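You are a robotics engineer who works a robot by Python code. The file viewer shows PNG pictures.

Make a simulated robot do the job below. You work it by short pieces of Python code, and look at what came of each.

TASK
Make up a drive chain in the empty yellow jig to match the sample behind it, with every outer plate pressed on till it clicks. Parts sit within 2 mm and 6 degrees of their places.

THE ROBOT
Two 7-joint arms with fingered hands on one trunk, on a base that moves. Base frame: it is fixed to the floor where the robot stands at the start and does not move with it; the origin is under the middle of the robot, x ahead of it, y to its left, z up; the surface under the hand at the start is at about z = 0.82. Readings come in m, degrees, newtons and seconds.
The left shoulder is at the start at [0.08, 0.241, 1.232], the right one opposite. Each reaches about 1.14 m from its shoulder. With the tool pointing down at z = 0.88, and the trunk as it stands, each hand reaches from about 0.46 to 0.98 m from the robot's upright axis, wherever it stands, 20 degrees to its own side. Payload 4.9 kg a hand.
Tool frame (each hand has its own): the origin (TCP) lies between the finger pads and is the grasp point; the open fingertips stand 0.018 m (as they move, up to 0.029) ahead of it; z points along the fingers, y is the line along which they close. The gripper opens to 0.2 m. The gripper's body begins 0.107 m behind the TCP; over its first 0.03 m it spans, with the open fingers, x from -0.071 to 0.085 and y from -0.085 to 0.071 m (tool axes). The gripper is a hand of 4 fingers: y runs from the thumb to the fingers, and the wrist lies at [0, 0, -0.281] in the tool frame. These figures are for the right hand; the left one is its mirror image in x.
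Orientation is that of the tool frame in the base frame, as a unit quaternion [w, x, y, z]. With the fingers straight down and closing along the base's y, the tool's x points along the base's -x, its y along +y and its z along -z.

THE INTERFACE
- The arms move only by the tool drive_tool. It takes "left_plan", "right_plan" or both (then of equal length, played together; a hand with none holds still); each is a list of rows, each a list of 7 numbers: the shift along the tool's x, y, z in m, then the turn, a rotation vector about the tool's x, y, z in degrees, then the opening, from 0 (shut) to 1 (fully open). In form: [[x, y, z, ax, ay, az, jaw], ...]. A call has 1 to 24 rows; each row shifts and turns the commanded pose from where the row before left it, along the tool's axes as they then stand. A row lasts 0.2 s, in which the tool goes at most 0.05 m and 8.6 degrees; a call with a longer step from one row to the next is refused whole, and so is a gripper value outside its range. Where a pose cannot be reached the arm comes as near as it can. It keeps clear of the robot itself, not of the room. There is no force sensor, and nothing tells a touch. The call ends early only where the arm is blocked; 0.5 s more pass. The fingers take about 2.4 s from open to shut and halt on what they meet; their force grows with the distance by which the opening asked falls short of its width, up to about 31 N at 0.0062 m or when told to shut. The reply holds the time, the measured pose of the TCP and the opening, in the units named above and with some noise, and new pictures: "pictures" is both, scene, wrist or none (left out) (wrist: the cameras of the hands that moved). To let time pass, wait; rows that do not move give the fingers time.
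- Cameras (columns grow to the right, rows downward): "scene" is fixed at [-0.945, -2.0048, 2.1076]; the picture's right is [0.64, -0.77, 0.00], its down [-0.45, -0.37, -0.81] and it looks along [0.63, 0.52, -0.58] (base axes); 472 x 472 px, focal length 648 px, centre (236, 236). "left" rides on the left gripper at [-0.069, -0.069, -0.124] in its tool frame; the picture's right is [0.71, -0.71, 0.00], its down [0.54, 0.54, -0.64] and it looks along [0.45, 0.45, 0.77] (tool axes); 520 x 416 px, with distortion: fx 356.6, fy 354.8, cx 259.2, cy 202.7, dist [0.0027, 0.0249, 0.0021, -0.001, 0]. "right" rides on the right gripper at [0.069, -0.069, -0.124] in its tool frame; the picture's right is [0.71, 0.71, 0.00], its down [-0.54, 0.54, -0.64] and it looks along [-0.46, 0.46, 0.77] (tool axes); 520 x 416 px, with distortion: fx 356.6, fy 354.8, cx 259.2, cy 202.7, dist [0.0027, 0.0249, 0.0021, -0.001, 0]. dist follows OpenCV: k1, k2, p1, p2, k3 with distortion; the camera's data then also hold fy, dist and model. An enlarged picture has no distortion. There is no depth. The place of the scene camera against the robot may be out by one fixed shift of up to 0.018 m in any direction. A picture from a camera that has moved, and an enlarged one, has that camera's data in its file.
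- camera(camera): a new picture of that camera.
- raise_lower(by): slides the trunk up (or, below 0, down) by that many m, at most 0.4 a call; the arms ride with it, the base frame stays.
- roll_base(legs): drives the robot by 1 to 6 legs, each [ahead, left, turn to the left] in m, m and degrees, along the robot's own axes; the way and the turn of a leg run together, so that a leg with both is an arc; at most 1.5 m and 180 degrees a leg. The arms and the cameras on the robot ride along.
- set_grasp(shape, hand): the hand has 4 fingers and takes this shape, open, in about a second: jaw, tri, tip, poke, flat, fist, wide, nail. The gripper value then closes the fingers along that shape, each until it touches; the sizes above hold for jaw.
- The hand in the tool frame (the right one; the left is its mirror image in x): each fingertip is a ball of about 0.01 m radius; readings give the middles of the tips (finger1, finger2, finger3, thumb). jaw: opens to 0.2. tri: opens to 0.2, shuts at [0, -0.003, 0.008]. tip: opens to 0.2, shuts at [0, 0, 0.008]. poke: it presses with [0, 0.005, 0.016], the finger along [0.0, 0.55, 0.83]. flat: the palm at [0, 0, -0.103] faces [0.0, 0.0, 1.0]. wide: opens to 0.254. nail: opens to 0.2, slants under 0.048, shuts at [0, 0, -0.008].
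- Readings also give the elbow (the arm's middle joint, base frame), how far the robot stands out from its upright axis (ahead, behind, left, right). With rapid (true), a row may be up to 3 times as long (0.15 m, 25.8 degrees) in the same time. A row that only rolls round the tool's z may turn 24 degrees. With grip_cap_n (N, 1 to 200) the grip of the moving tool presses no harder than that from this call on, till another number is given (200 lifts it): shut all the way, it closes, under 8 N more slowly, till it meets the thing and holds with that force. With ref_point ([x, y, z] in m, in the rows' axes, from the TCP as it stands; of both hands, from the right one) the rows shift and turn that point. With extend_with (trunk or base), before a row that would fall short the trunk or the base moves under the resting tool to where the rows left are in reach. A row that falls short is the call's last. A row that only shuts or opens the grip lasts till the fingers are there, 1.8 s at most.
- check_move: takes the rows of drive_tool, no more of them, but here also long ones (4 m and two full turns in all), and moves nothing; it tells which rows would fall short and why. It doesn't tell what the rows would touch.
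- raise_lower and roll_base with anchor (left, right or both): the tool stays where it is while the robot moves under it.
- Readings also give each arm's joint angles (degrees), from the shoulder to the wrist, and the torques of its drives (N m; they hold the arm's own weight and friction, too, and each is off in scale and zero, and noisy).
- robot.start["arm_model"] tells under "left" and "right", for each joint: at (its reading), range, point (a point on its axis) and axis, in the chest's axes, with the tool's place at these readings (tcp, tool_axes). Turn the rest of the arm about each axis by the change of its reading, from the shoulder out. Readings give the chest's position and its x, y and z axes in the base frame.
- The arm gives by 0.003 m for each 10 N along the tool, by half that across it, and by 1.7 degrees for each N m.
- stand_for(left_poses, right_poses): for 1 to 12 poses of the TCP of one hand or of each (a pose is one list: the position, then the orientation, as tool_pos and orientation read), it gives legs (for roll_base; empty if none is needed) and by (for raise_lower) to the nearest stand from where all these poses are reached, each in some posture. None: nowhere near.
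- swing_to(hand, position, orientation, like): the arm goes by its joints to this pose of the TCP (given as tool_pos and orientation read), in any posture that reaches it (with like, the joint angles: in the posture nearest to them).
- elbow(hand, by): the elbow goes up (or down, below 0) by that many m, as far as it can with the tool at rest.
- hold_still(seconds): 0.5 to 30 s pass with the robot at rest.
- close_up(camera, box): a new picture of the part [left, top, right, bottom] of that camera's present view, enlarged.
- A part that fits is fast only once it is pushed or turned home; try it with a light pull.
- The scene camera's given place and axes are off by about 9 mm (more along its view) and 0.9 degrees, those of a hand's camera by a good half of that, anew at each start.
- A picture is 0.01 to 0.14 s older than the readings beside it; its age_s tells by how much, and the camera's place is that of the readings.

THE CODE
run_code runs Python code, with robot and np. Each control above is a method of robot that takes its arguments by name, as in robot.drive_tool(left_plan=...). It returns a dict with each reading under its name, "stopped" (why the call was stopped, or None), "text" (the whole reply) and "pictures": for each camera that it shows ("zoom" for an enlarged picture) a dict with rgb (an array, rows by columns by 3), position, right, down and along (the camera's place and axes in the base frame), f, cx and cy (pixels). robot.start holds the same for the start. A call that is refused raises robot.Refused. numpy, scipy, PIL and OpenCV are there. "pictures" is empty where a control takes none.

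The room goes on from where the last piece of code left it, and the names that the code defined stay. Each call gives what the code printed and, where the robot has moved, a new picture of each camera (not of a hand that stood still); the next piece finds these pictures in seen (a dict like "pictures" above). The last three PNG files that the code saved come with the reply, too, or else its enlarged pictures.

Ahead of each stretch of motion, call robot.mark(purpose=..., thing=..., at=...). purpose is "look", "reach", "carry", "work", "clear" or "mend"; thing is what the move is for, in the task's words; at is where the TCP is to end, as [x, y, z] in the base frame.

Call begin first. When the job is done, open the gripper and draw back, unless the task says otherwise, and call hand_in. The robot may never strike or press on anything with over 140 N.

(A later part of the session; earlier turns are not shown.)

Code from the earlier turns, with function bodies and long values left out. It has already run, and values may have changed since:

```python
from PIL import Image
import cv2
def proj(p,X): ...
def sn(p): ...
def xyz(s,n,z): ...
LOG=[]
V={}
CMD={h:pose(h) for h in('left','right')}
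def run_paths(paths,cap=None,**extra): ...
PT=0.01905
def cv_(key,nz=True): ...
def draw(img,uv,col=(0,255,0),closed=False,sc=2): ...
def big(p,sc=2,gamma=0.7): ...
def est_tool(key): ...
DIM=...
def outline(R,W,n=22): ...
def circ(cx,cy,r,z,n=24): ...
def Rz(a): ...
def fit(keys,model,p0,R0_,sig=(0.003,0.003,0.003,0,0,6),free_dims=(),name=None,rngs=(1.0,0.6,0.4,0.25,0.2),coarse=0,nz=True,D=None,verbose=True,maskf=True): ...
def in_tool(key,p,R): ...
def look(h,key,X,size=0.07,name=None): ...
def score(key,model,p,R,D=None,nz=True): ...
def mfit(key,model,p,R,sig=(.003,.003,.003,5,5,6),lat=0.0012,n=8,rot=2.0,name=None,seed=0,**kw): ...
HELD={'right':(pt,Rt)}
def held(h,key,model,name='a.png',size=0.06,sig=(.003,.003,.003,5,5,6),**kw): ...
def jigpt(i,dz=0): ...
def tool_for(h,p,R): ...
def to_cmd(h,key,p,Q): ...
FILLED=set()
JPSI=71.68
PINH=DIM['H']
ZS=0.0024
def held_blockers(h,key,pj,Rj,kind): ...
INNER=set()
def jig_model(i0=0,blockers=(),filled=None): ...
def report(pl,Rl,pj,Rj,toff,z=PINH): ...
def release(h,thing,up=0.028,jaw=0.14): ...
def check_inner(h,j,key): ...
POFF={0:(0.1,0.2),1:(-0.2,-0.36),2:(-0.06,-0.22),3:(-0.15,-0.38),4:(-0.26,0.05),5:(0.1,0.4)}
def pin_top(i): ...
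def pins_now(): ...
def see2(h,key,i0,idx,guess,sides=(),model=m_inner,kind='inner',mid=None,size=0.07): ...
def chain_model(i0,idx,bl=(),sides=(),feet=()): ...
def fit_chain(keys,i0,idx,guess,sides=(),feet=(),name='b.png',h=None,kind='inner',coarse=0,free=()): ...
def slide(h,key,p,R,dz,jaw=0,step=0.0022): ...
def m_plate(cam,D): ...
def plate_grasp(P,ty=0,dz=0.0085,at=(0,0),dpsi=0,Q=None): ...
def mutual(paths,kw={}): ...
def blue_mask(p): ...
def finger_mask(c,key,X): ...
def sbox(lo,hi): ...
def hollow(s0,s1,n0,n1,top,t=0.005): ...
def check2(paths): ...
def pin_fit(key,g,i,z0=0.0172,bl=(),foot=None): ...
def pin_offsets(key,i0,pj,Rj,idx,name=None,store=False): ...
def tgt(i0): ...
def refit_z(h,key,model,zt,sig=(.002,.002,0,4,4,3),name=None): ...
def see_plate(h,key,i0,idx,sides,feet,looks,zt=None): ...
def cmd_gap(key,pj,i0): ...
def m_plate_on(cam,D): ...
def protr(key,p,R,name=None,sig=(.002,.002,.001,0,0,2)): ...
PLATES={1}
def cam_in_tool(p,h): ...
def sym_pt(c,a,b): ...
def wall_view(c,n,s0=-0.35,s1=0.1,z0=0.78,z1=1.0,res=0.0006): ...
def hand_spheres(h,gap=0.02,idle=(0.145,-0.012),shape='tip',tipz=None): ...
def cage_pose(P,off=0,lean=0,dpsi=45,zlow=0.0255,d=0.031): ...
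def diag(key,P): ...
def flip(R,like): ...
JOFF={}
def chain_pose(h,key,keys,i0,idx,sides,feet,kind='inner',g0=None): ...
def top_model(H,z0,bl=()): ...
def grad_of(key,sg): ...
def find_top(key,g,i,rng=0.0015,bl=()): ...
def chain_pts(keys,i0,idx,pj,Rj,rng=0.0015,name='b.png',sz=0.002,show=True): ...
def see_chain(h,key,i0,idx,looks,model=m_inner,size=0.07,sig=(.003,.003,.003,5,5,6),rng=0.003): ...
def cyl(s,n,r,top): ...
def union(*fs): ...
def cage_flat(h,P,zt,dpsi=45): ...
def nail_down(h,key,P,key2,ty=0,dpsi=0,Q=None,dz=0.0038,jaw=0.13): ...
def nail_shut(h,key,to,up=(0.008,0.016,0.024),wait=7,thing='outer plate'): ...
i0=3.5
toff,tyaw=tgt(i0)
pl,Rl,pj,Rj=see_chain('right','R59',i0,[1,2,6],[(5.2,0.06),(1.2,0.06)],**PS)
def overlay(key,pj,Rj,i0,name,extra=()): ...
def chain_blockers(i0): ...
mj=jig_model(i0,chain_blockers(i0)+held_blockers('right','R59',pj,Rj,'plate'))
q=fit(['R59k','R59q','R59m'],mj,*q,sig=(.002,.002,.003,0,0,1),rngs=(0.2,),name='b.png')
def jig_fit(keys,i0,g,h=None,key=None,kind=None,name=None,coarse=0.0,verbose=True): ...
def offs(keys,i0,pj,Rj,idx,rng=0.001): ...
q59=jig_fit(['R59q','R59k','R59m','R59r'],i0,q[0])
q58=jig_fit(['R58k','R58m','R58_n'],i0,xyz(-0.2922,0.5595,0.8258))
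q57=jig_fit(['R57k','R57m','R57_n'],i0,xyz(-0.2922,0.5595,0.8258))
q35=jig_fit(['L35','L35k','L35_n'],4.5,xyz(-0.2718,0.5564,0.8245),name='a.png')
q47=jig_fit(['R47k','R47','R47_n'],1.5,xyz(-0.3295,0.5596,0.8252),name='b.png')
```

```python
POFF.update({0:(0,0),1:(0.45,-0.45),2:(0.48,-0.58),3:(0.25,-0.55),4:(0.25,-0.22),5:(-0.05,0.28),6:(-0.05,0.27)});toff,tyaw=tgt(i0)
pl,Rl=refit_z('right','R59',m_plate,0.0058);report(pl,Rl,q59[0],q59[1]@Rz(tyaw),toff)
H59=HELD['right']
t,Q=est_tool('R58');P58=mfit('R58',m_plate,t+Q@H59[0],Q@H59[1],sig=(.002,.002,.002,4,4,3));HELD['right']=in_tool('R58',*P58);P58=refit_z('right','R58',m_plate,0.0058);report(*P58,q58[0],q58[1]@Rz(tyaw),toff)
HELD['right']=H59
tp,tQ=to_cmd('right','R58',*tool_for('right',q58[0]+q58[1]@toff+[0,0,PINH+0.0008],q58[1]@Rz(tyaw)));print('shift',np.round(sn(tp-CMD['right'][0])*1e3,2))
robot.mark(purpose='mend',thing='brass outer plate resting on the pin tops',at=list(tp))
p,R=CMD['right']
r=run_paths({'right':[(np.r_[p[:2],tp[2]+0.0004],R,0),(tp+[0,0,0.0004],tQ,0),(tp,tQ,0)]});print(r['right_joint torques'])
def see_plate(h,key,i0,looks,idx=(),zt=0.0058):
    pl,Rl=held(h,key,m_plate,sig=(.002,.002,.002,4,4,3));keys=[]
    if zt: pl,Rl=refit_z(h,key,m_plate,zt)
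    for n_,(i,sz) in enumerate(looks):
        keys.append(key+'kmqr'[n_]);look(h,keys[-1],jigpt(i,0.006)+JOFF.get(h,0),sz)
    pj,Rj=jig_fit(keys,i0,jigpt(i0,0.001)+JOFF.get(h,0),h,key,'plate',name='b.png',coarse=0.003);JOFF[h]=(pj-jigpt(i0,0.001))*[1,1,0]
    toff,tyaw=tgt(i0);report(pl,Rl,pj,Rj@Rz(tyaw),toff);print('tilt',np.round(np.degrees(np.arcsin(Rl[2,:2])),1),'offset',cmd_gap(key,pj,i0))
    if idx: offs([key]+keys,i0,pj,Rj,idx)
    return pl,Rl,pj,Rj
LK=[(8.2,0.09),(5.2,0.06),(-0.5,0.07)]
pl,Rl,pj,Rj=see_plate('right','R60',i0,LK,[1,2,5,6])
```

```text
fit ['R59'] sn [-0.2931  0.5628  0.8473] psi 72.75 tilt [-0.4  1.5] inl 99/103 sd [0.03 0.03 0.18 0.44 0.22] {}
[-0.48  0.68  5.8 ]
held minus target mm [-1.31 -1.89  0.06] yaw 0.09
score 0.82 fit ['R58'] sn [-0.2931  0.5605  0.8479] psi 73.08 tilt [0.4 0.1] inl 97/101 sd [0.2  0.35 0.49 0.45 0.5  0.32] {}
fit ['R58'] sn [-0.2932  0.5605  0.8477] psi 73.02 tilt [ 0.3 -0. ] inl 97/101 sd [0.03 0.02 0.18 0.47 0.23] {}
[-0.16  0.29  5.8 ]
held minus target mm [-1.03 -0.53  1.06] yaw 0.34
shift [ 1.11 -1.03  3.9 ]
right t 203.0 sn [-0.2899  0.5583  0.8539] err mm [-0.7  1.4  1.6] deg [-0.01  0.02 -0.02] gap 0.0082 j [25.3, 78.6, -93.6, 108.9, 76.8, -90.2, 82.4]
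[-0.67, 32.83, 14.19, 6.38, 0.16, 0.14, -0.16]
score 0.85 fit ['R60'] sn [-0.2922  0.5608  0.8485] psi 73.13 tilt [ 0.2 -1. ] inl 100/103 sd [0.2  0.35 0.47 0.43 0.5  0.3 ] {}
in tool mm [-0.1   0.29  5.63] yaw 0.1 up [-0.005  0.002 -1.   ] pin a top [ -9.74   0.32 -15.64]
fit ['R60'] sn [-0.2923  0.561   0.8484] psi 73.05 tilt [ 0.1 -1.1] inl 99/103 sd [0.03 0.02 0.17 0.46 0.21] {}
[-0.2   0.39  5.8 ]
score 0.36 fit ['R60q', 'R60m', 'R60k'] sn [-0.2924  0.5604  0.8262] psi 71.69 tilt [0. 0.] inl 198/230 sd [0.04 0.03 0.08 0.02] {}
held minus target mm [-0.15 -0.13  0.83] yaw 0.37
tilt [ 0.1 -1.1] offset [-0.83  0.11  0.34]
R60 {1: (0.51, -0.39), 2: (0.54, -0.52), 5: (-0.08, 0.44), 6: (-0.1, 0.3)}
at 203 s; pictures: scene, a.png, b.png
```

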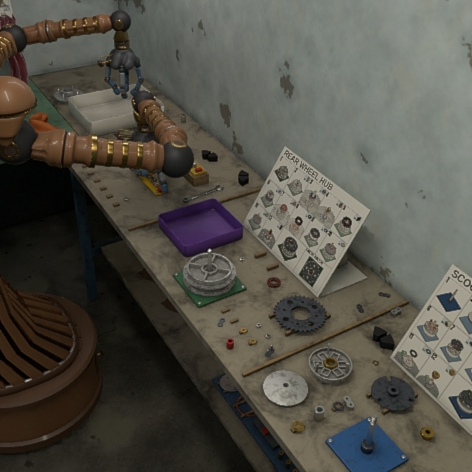

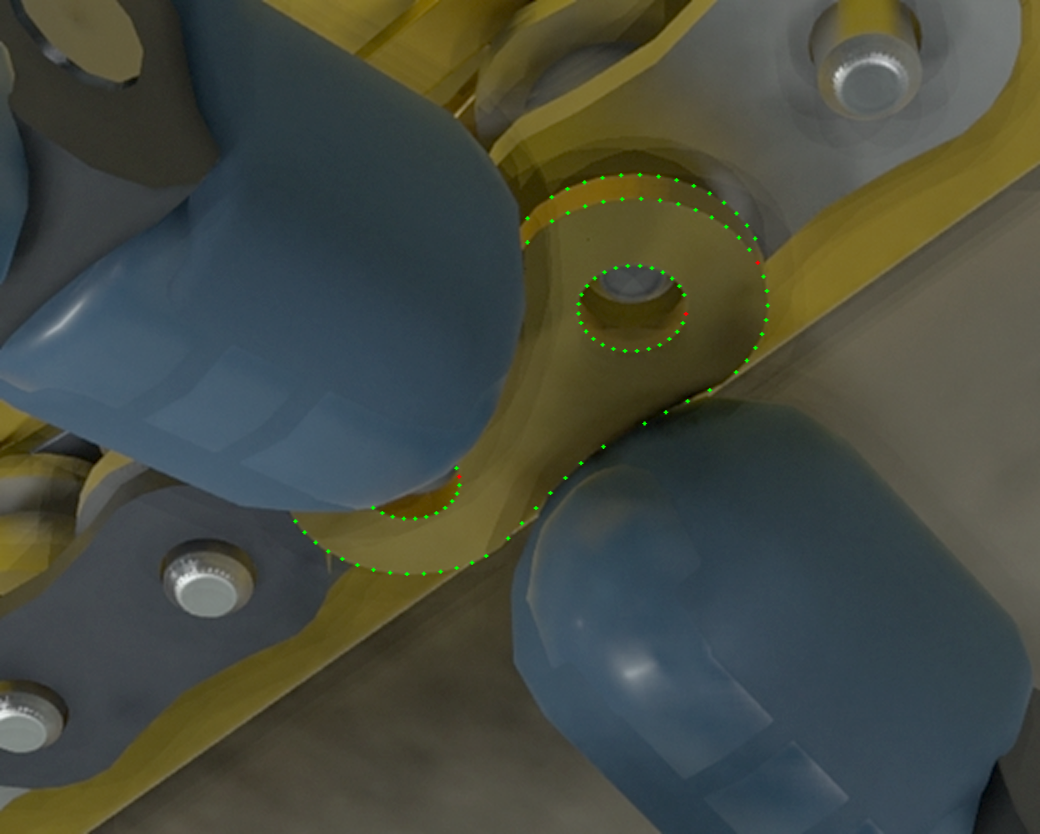

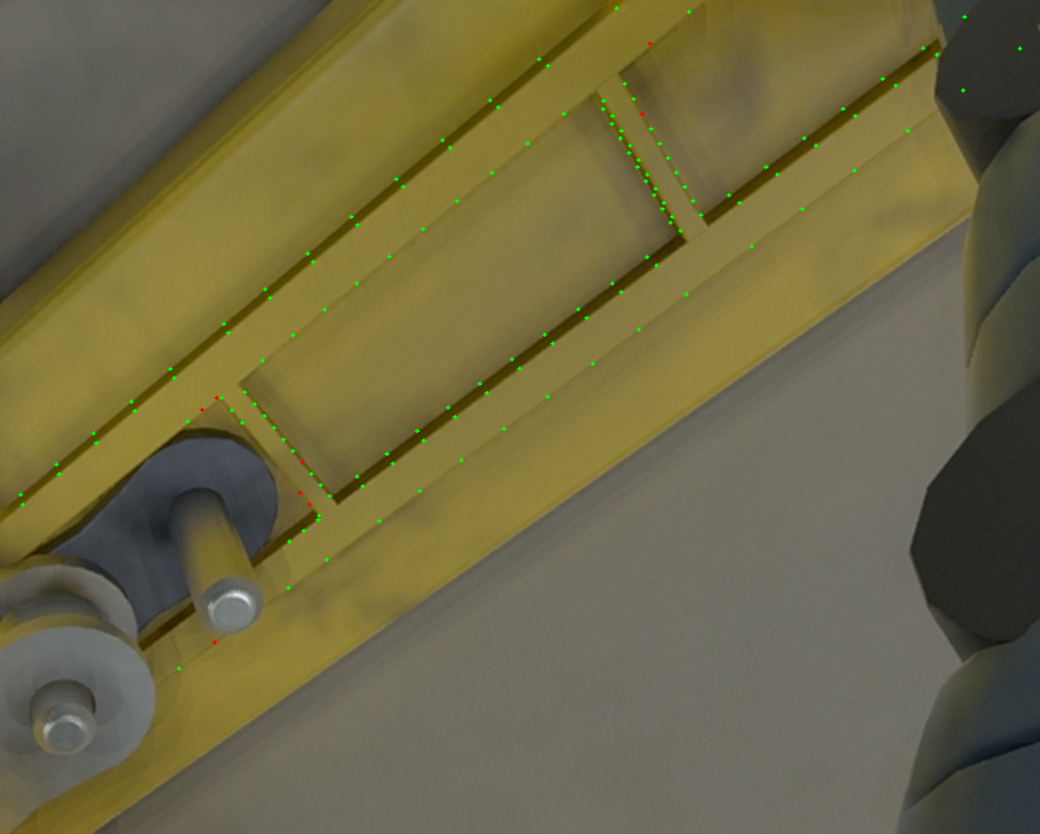

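```python
robot.mark(purpose='work',thing='brass outer plate onto its pins',at=list(CMD['right'][0]-[0,0,0.005]))
p,R=CMD['right'];d=Rj@[0.0001,0.0001,0]
r=run_paths({'right':[(p+d-[0,0,z],R,0) for z in(0.0012,0.0024,0.0034)]});print(r['right_joint torques'])
pl,Rl,pj,Rj=see_plate('right','R61',i0,LK)
```

```text
right t 203.9 sn [-0.2908  0.5593  0.8509] err mm [0.1 0.2 2. ] deg [-0.01  0.02 -0.02] gap 0.0082 j [25.4, 78.4, -93.8, 108.8, 76.5, -90.0, 82.3]
[-0.25, 32.98, 13.77, 6.32, 0.26, -0.06, -0.05]
score 0.84 fit ['R61'] sn [-0.2918  0.5595  0.845 ] psi 73.16 tilt [ 0.2 -0.2] inl 97/106 sd [0.2  0.35 0.47 0.43 0.44 0.3 ] {}
in tool mm [-0.04  0.22  5.47] yaw -0.0 up [-0.005  0.014 -1.   ] pin a top [ -9.67   0.52 -15.79]
fit ['R61'] sn [-0.292   0.5597  0.8447] psi 73.00 tilt [-0.  -0.4] inl 98/106 sd [0.03 0.02 0.16 0.42 0.2 ] {}
[-0.23  0.42  5.8 ]
score 0.34 fit ['R61q', 'R61m', 'R61k'] sn [-0.2916  0.5593  0.826 ] psi 71.66 tilt [0. 0.] inl 196/226 sd [0.04 0.03 0.08 0.02] {}
held minus target mm [-0.68 -0.03 -2.61] yaw 0.35
tilt [-0.  -0.4] offset [-1.43  0.11  0.3 ]
at 204 s; pictures: scene, right, a.png, b.png
```

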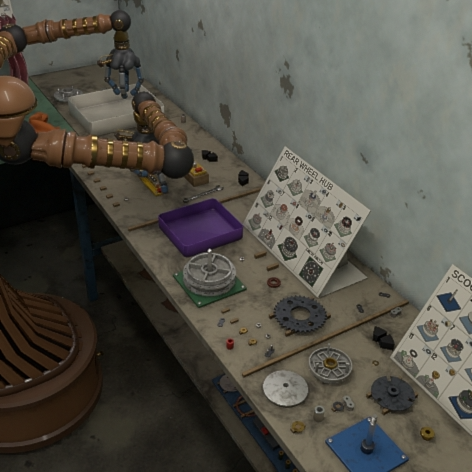

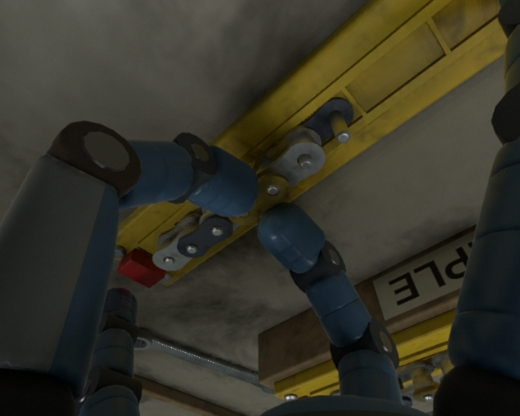

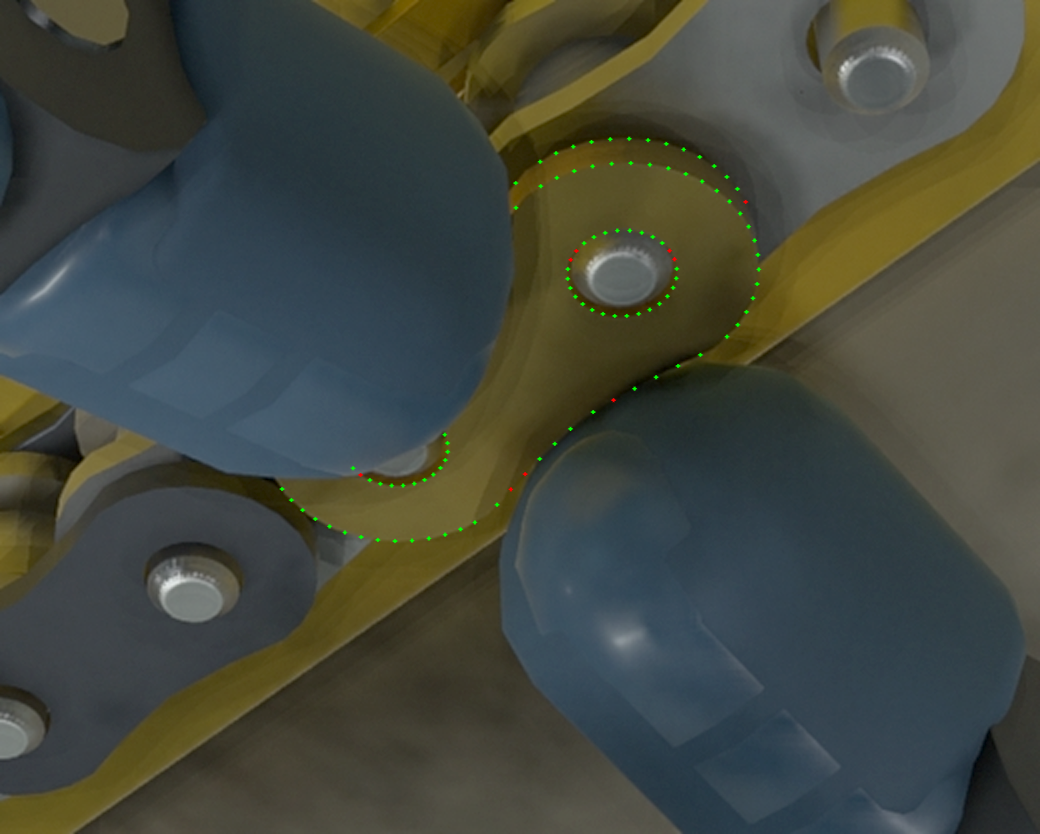

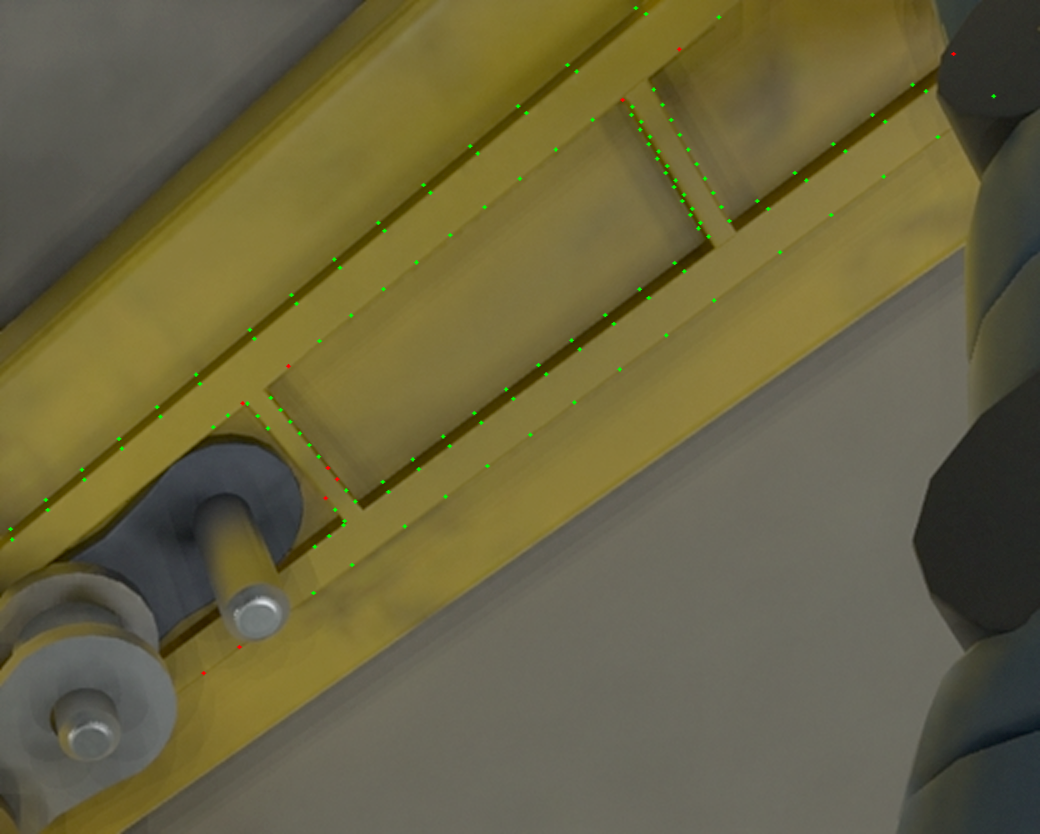

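```python
def press(h,key,i0,LK,depth=0.0078,d=np.zeros(3),thing='outer plate'):
    p,R=CMD[h];robot.mark(purpose='work',thing='press the '+thing+' till it clicks',at=list(p-[0,0,0.002]))
    r=run_paths({h:[(p+d-[0,0,depth*k],R,0) for k in(0.2,0.45,0.75,1,1)]});print(r[h+'_fingertips'],r[h+'_joint torques'])
    q=see_plate(h,key,i0,LK,zt=None);protr(key,q[0],q[1],'a.png');return q
def pull(h,key,i0,LK,up,thing='outer plate'):
    p,R=CMD[h];robot.mark(purpose='work',thing='light pull on the '+thing,at=list(p+[0,0,up]))
    r=run_paths({h:[(p+[0,0,up*k],R,0) for k in(0.4,0.75,1)]});print(r[h+'_joint torques'])
    q=see_plate(h,key,i0,LK,zt=None);protr(key,q[0],q[1],'c.png');return q
pl,Rl,pj,Rj=press('right','R62',i0,LK,d=Rj@[0.0004,0,0],thing='brass outer plate')
```

```text
right t 204.9 sn [-0.2902  0.5591  0.8465] err mm [-0.1  0.4  5.4] deg [-0.03 -0.15 -0.11] gap 0.01 j [25.3, 78.0, -94.0, 108.6, 76.1, -89.8, 82.2]
[[0.122, 0.0006, 0.0039], [0.0002, 0.0142, -0.0081], [-0.1204, -0.0001, 0.0038], [-0.0005, -0.0144, -0.0086]] [-0.42, 29.22, 9.45, 3.21, -0.7, 0.24, 0.0]
score 0.68 fit ['R62'] sn [-0.2913  0.5597  0.842 ] psi 72.44 tilt [-0.   0.5] inl 82/96 sd [0.21 0.34 0.47 0.45 0.51 0.37] {}
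in tool mm [-0.36  0.05  4.22] yaw 0.8 up [ 0.002  0.027 -1.   ] pin a top [ -9.83   0.49 -17.11]
score 0.33 fit ['R62q', 'R62m', 'R62k'] sn [-0.2917  0.5594  0.8246] psi 71.63 tilt [0. 0.] inl 195/229 sd [0.04 0.03 0.08 0.02] {}
held minus target mm [ 0.1   0.11 -3.88] yaw -0.18
tilt [-0.   0.5] offset [-0.94  0.34  5.25]
[(0.66, np.float64(1.16)), (0.82, np.float64(1.95)), (0.82, np.float64(1.95)), (0.82, np.float64(1.95))]
fit ['R62'] sn [-0.2914  0.5598  0.8419] psi 72.64 tilt [-0.   0.5] inl 108/115 sd [0.09 0.12 0.19 0.19] {'pr': np.float64(1.95)}
at 210 s; pictures: scene, right, b.png, a.png
```

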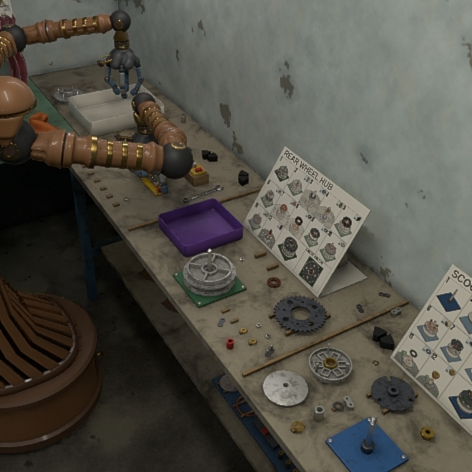

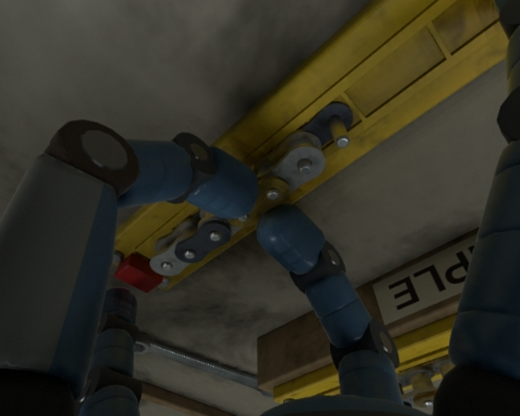

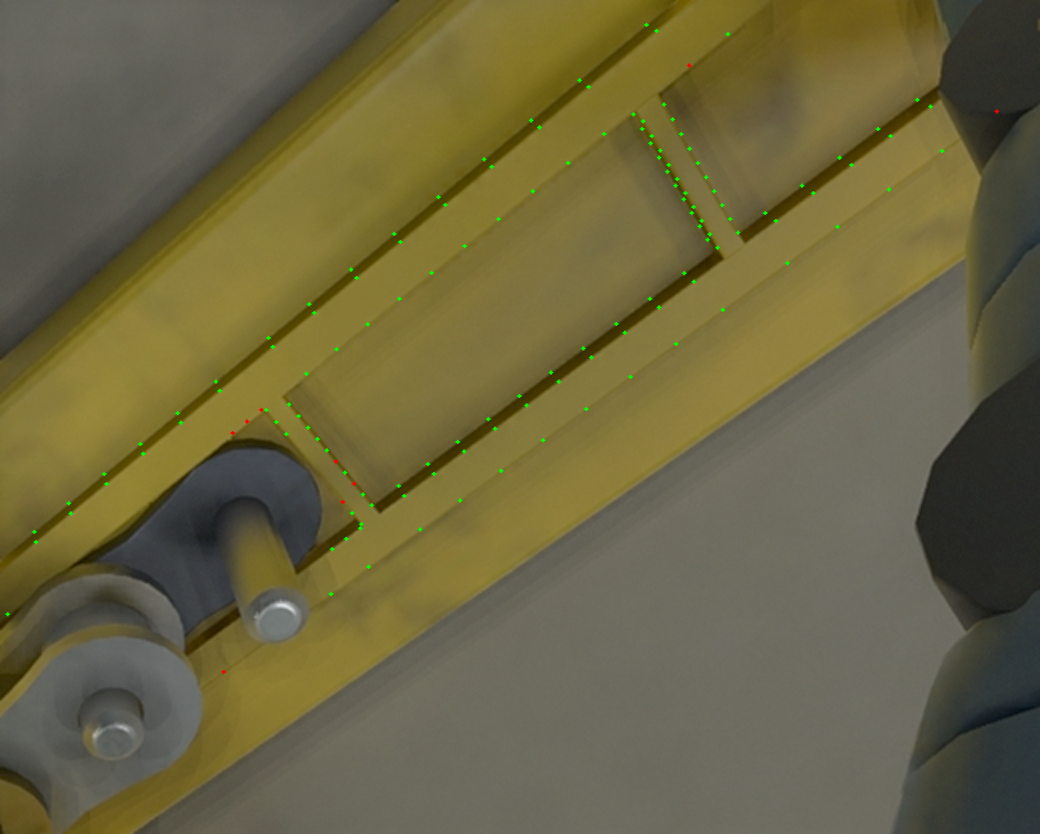

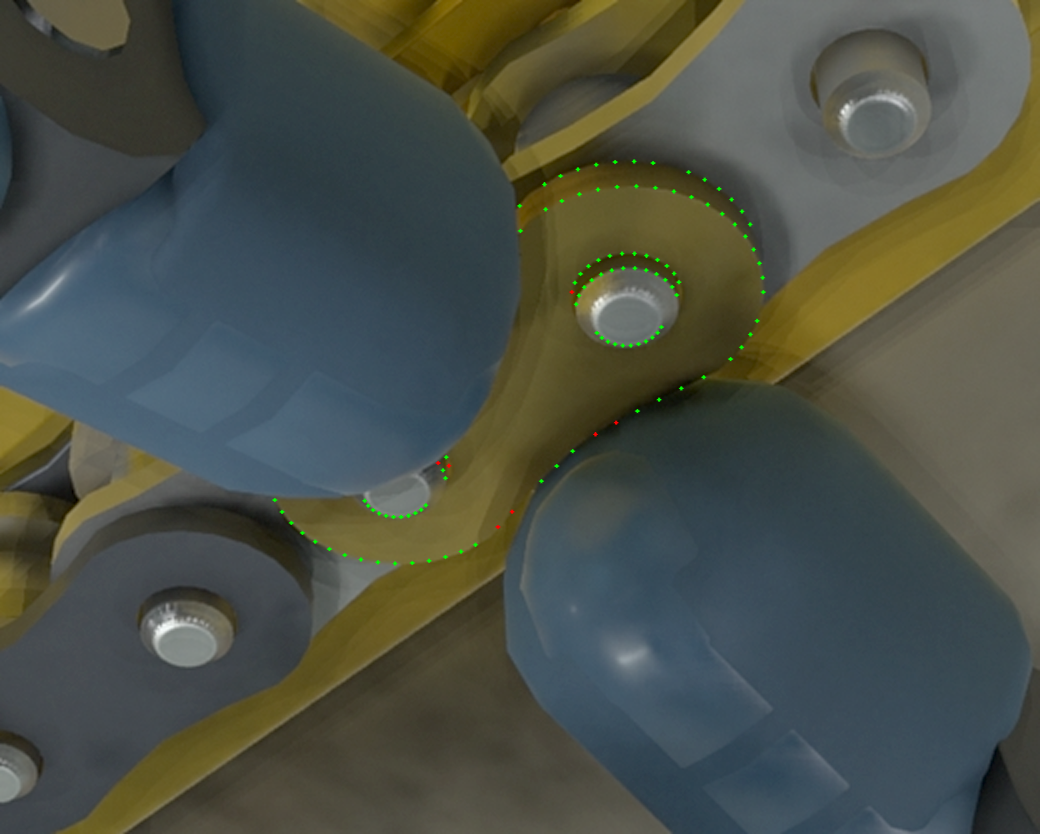

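```python
pl,Rl,pj,Rj=pull('right','R63',i0,LK,0.0078,thing='brass outer plate')
```

```text
right t 210.5 sn [-0.2898  0.5581  0.8503] err mm [-0.9  1.1  1.4] deg [-0.01  0.02  0.07] gap 0.0078 j [25.2, 79.2, -93.9, 108.9, 77.3, -89.6, 82.6]
[-0.18, 33.57, 15.88, 4.73, 0.08, 0.07, -0.01]
score 0.71 fit ['R63'] sn [-0.2913  0.5609  0.8451] psi 73.48 tilt [0.1 3.7] inl 83/92 sd [0.23 0.39 0.53 0.49 0.49 0.42] {}
in tool mm [-0.1   0.44  5.59] yaw -0.4 up [-0.002  0.083 -0.997] pin a top [ -9.67   2.27 -15.62]
score 0.35 fit ['R63q', 'R63m', 'R63k'] sn [-0.292   0.56    0.8259] psi 71.59 tilt [0. 0.] inl 203/230 sd [0.04 0.03 0.08 0.02] {}
held minus target mm [ 0.47 -0.51 -2.14] yaw 0.89
tilt [0.1 3.7] offset [-0.8   0.55  0.56]
[(0.68, np.float64(1.2)), (0.81, np.float64(1.92)), (0.81, np.float64(1.92)), (0.81, np.float64(1.92))]
fit ['R63'] sn [-0.2913  0.5608  0.8451] psi 73.15 tilt [0.1 3.7] inl 105/113 sd [0.09 0.13 0.2  0.18] {'pr': np.float64(1.92)}
at 211 s; pictures: scene, right, a.png, b.png, c.png
```

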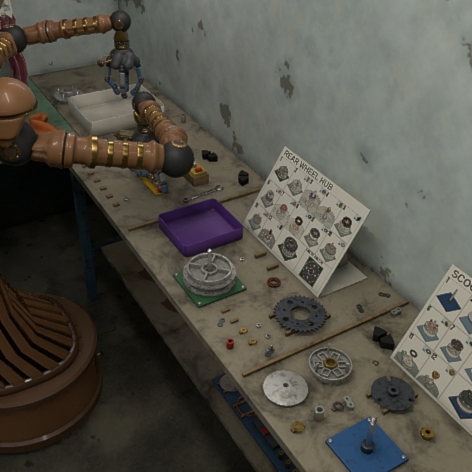

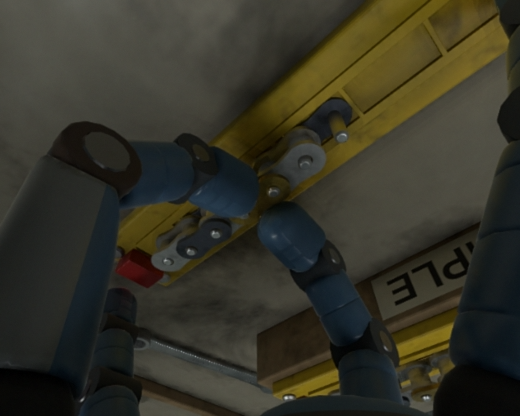

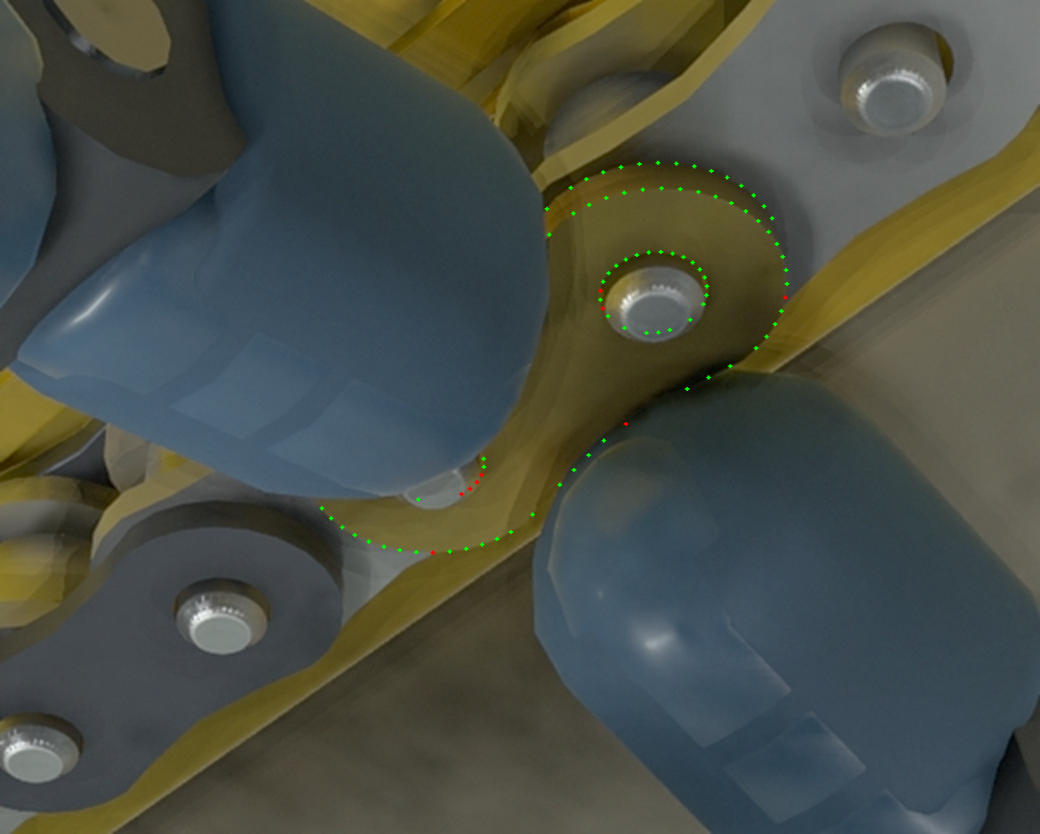

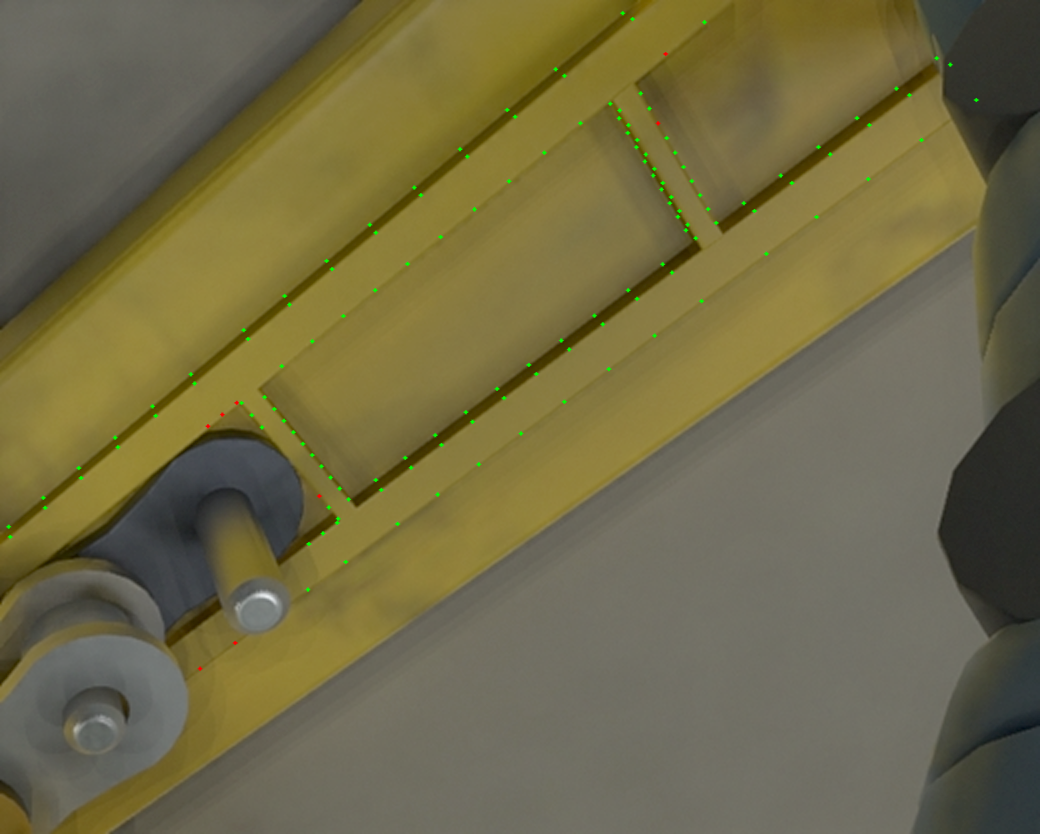

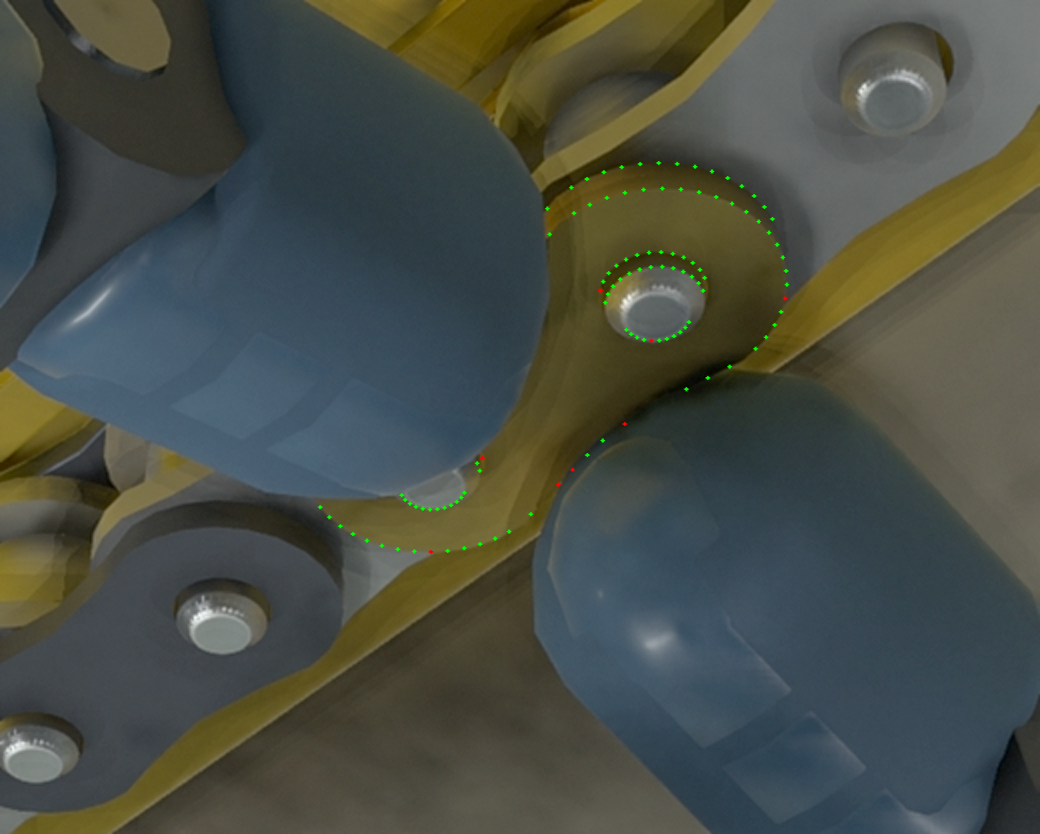

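```python
import inspect
h='right';p,R=CMD[h];d=xyz(-0.0002,-0.0004,0)
robot.mark(purpose='work',thing='set the chain back after the light pull on the brass outer plate',at=list(p+d-[0,0,0.0023]))
r=run_paths({h:[(p+d*k-[0,0,0.0023*k],R,0) for k in (0.55,1)]})
LK=[(8.2,0.09),(5.2,0.06),(-0.5,0.07)]
q=see_plate(h,'R64',3.5,LK,zt=None)
```

```text
right t 211.6 sn [-0.2901  0.5575  0.848 ] err mm [-1.1  1.1  1.4] deg [-0.01  0.02  0.07] gap 0.0077 j [25.2, 79.1, -94.0, 109.0, 77.1, -89.6, 82.7]
score 0.71 fit ['R64'] sn [-0.2905  0.5591  0.8426] psi 73.65 tilt [0.  1.9] inl 84/95 sd [0.24 0.39 0.54 0.46 0.55 0.35] {}
in tool mm [-0.02  0.27  5.38] yaw -0.5 up [-0.002  0.05  -0.999] pin a top [ -9.59   1.41 -15.88]
score 0.32 fit ['R64q', 'R64m', 'R64k'] sn [-0.2914  0.5593  0.8246] psi 71.73 tilt [0. 0.] inl 199/228 sd [0.04 0.03 0.09 0.02] {}
held minus target mm [ 0.65  0.61 -3.33] yaw 0.92
tilt [0.  1.9] offset [-0.52  0.    1.47]
at 212 s; pictures: scene, a.png, b.png
```

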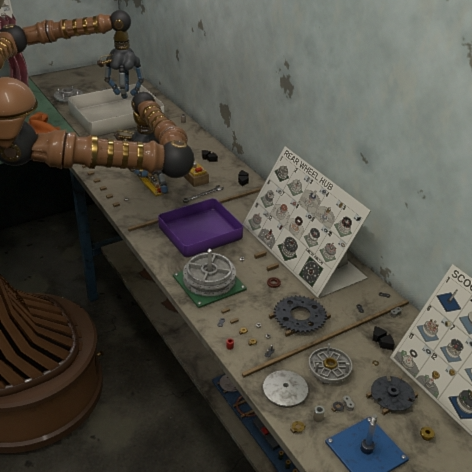

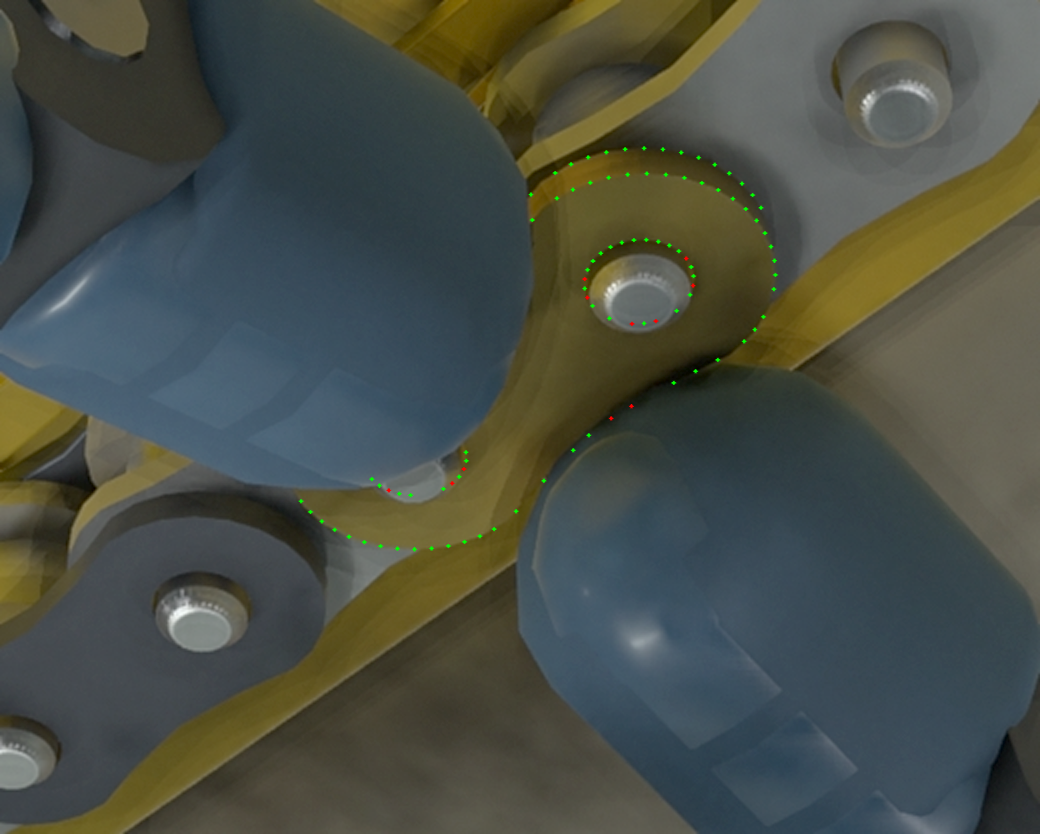

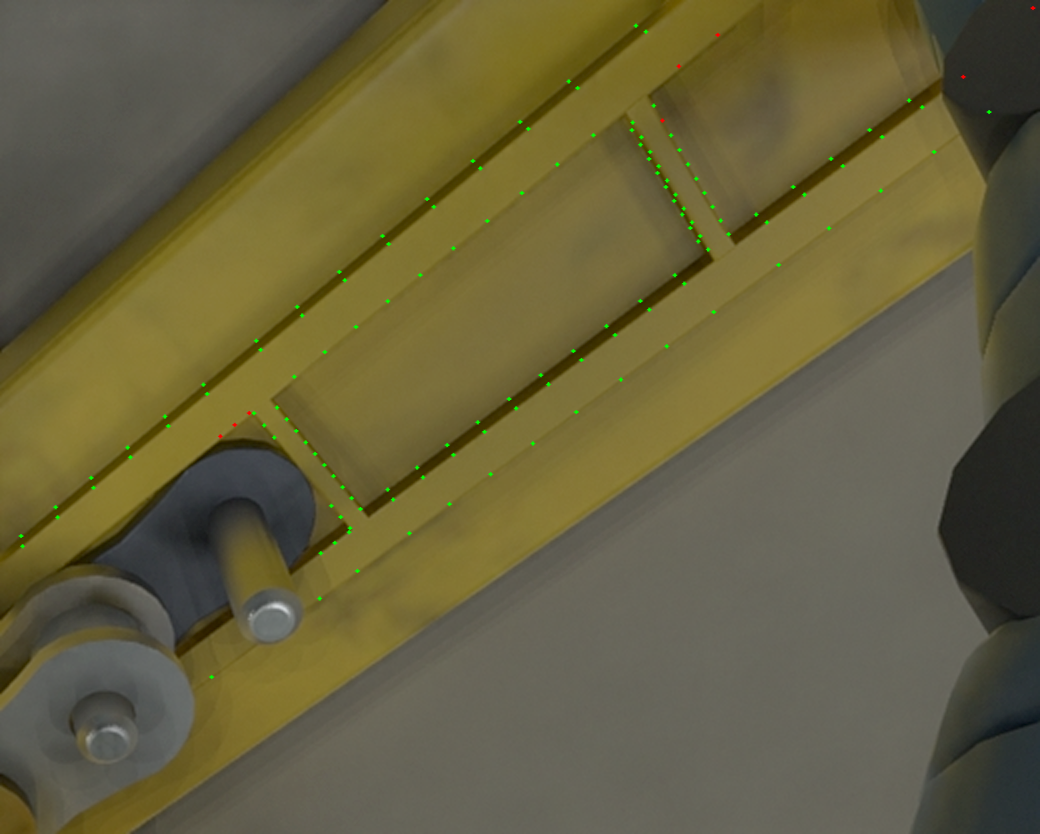

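```python
p,R=CMD[h]
r=run_paths({h:[(p-[0,0,0.0012],R,0)]})
r=release('right','brass outer plate',up=0.03,jaw=0.15)
PLATES.add(2)
look(h,'R65',jigpt(3,0.018),0.11,'a.png')
look(h,'R65k',jigpt(7,0.010),0.11,'b.png')
```

```text
right t 211.9 sn [-0.2903  0.5574  0.8477] err mm [-1.3  0.9  2.3] deg [-0.03 -0.14 -0.02] gap 0.0079 j [25.3, 79.1, -94.1, 109.0, 77.0, -89.5, 82.7]
right t 214.2 sn [-0.289   0.5574  0.8763] err mm [-0.9  2.2  0.9] deg [ 0.06 -0.08 -0.18] gap 0.0299 j [25.3, 80.4, -91.6, 109.9, 79.1, -91.5, 83.1]
at 214 s; pictures: scene, right, a.png, b.png
```

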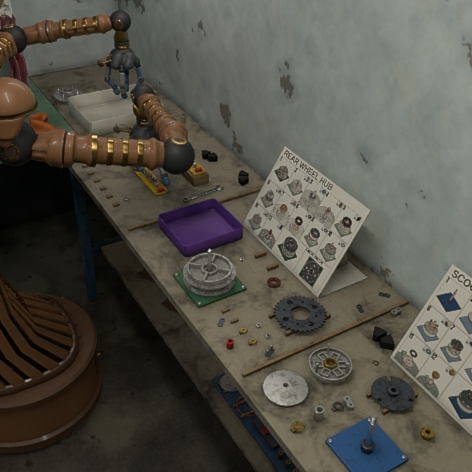

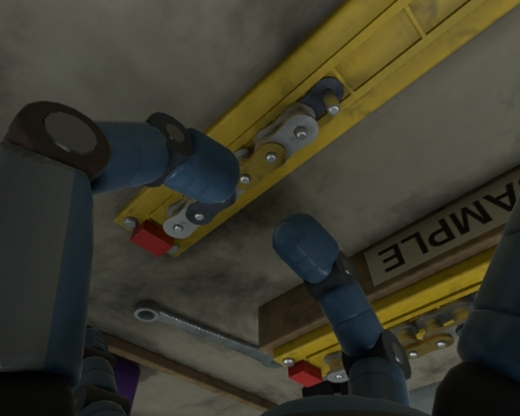

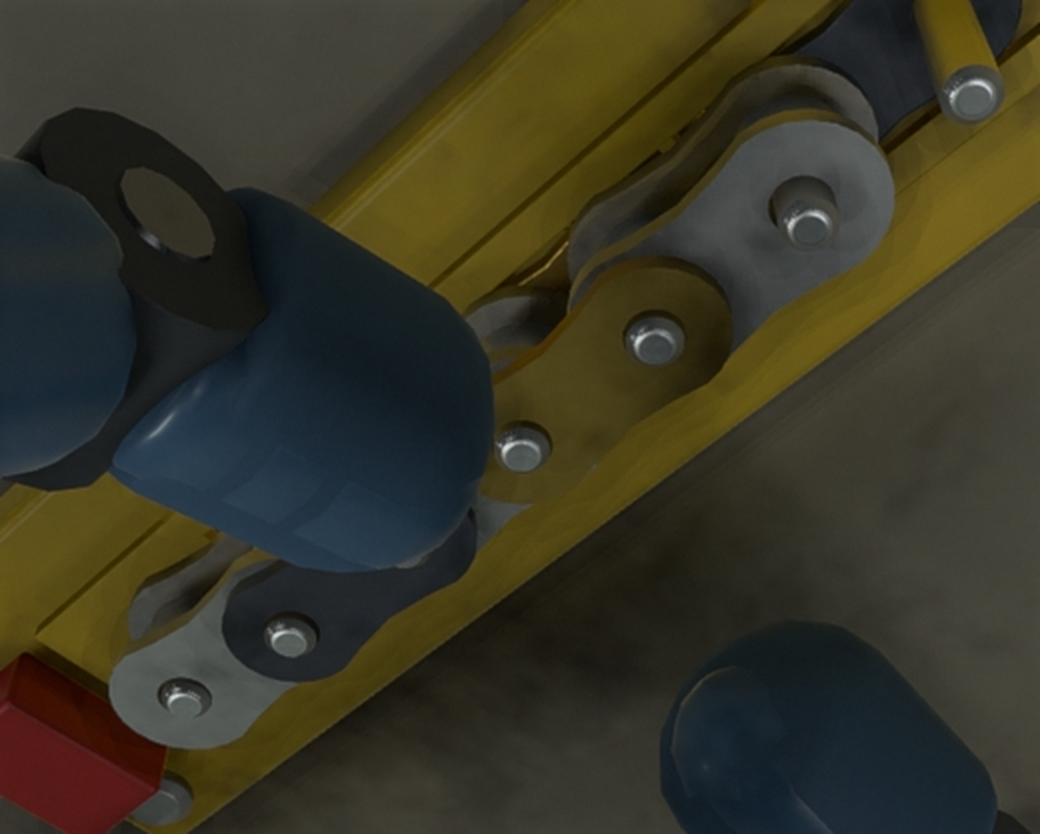

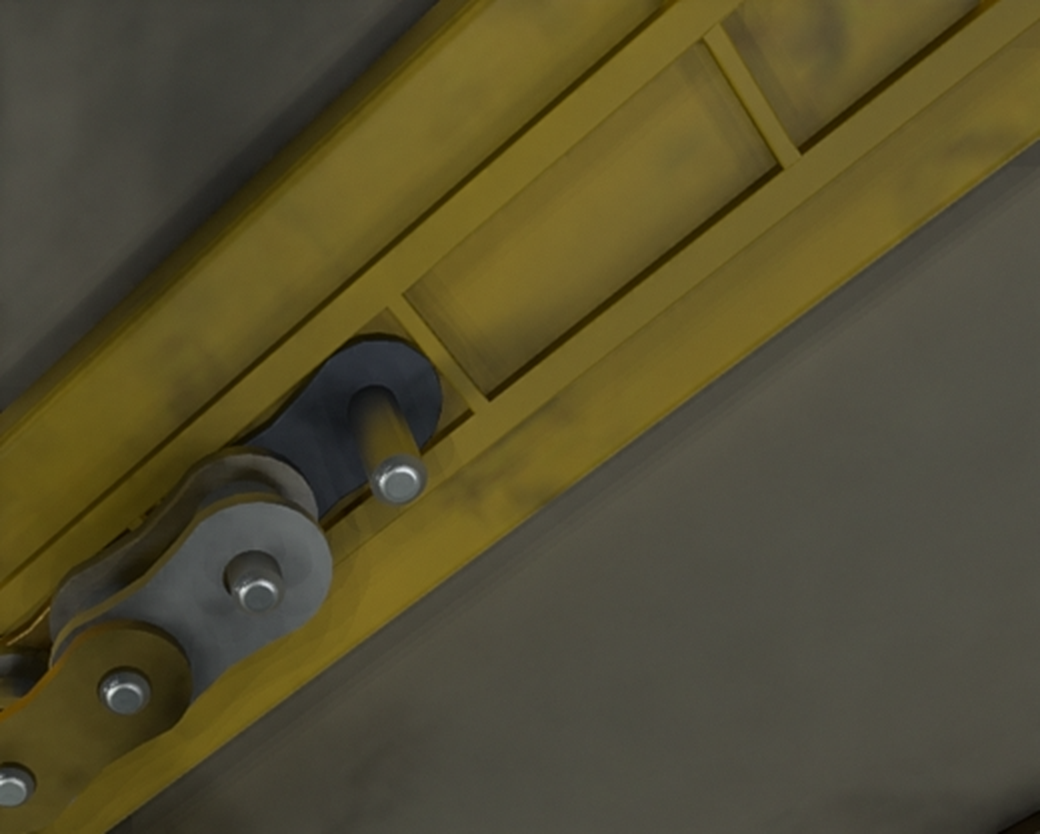

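```python
look(h,'R65m',jigpt(3.8,0.008),0.05,'c.png')
look(h,'R65q',jigpt(0.5,0.012),0.06)
pj,Rj=jig_fit(['R65k','R65q','R65'],3.5,jigpt(3.5,0.001)+JOFF[h],name='b.png',coarse=0.003)
o=offs(['R65m','R65q','R65k'],3.5,pj,Rj,range(7),rng=0.0018)
o=offs(['R65'],3.5,pj,Rj,range(7),rng=0.0018)
```

```text
score 0.15 fit ['R65', 'R65q', 'R65k'] sn [-0.2928  0.5602  0.8265] psi 71.71 tilt [0. 0.] inl 210/230 sd [0.04 0.04 0.1  0.02] {}
R65m {0: (0.76, 0.38), 1: (0.3, -0.37), 4: (-0.01, 0.39), 5: (1.04, 2.35), 6: (0.5, 0.14)}
R65 {0: (0.67, 0.66), 1: (0.26, -0.45), 3: (-0.09, 0.1), 4: (0.02, 0.27), 5: (1.22, 1.02), 6: (0.58, 0.1)}
at 214 s; pictures: c.png, b.png
```

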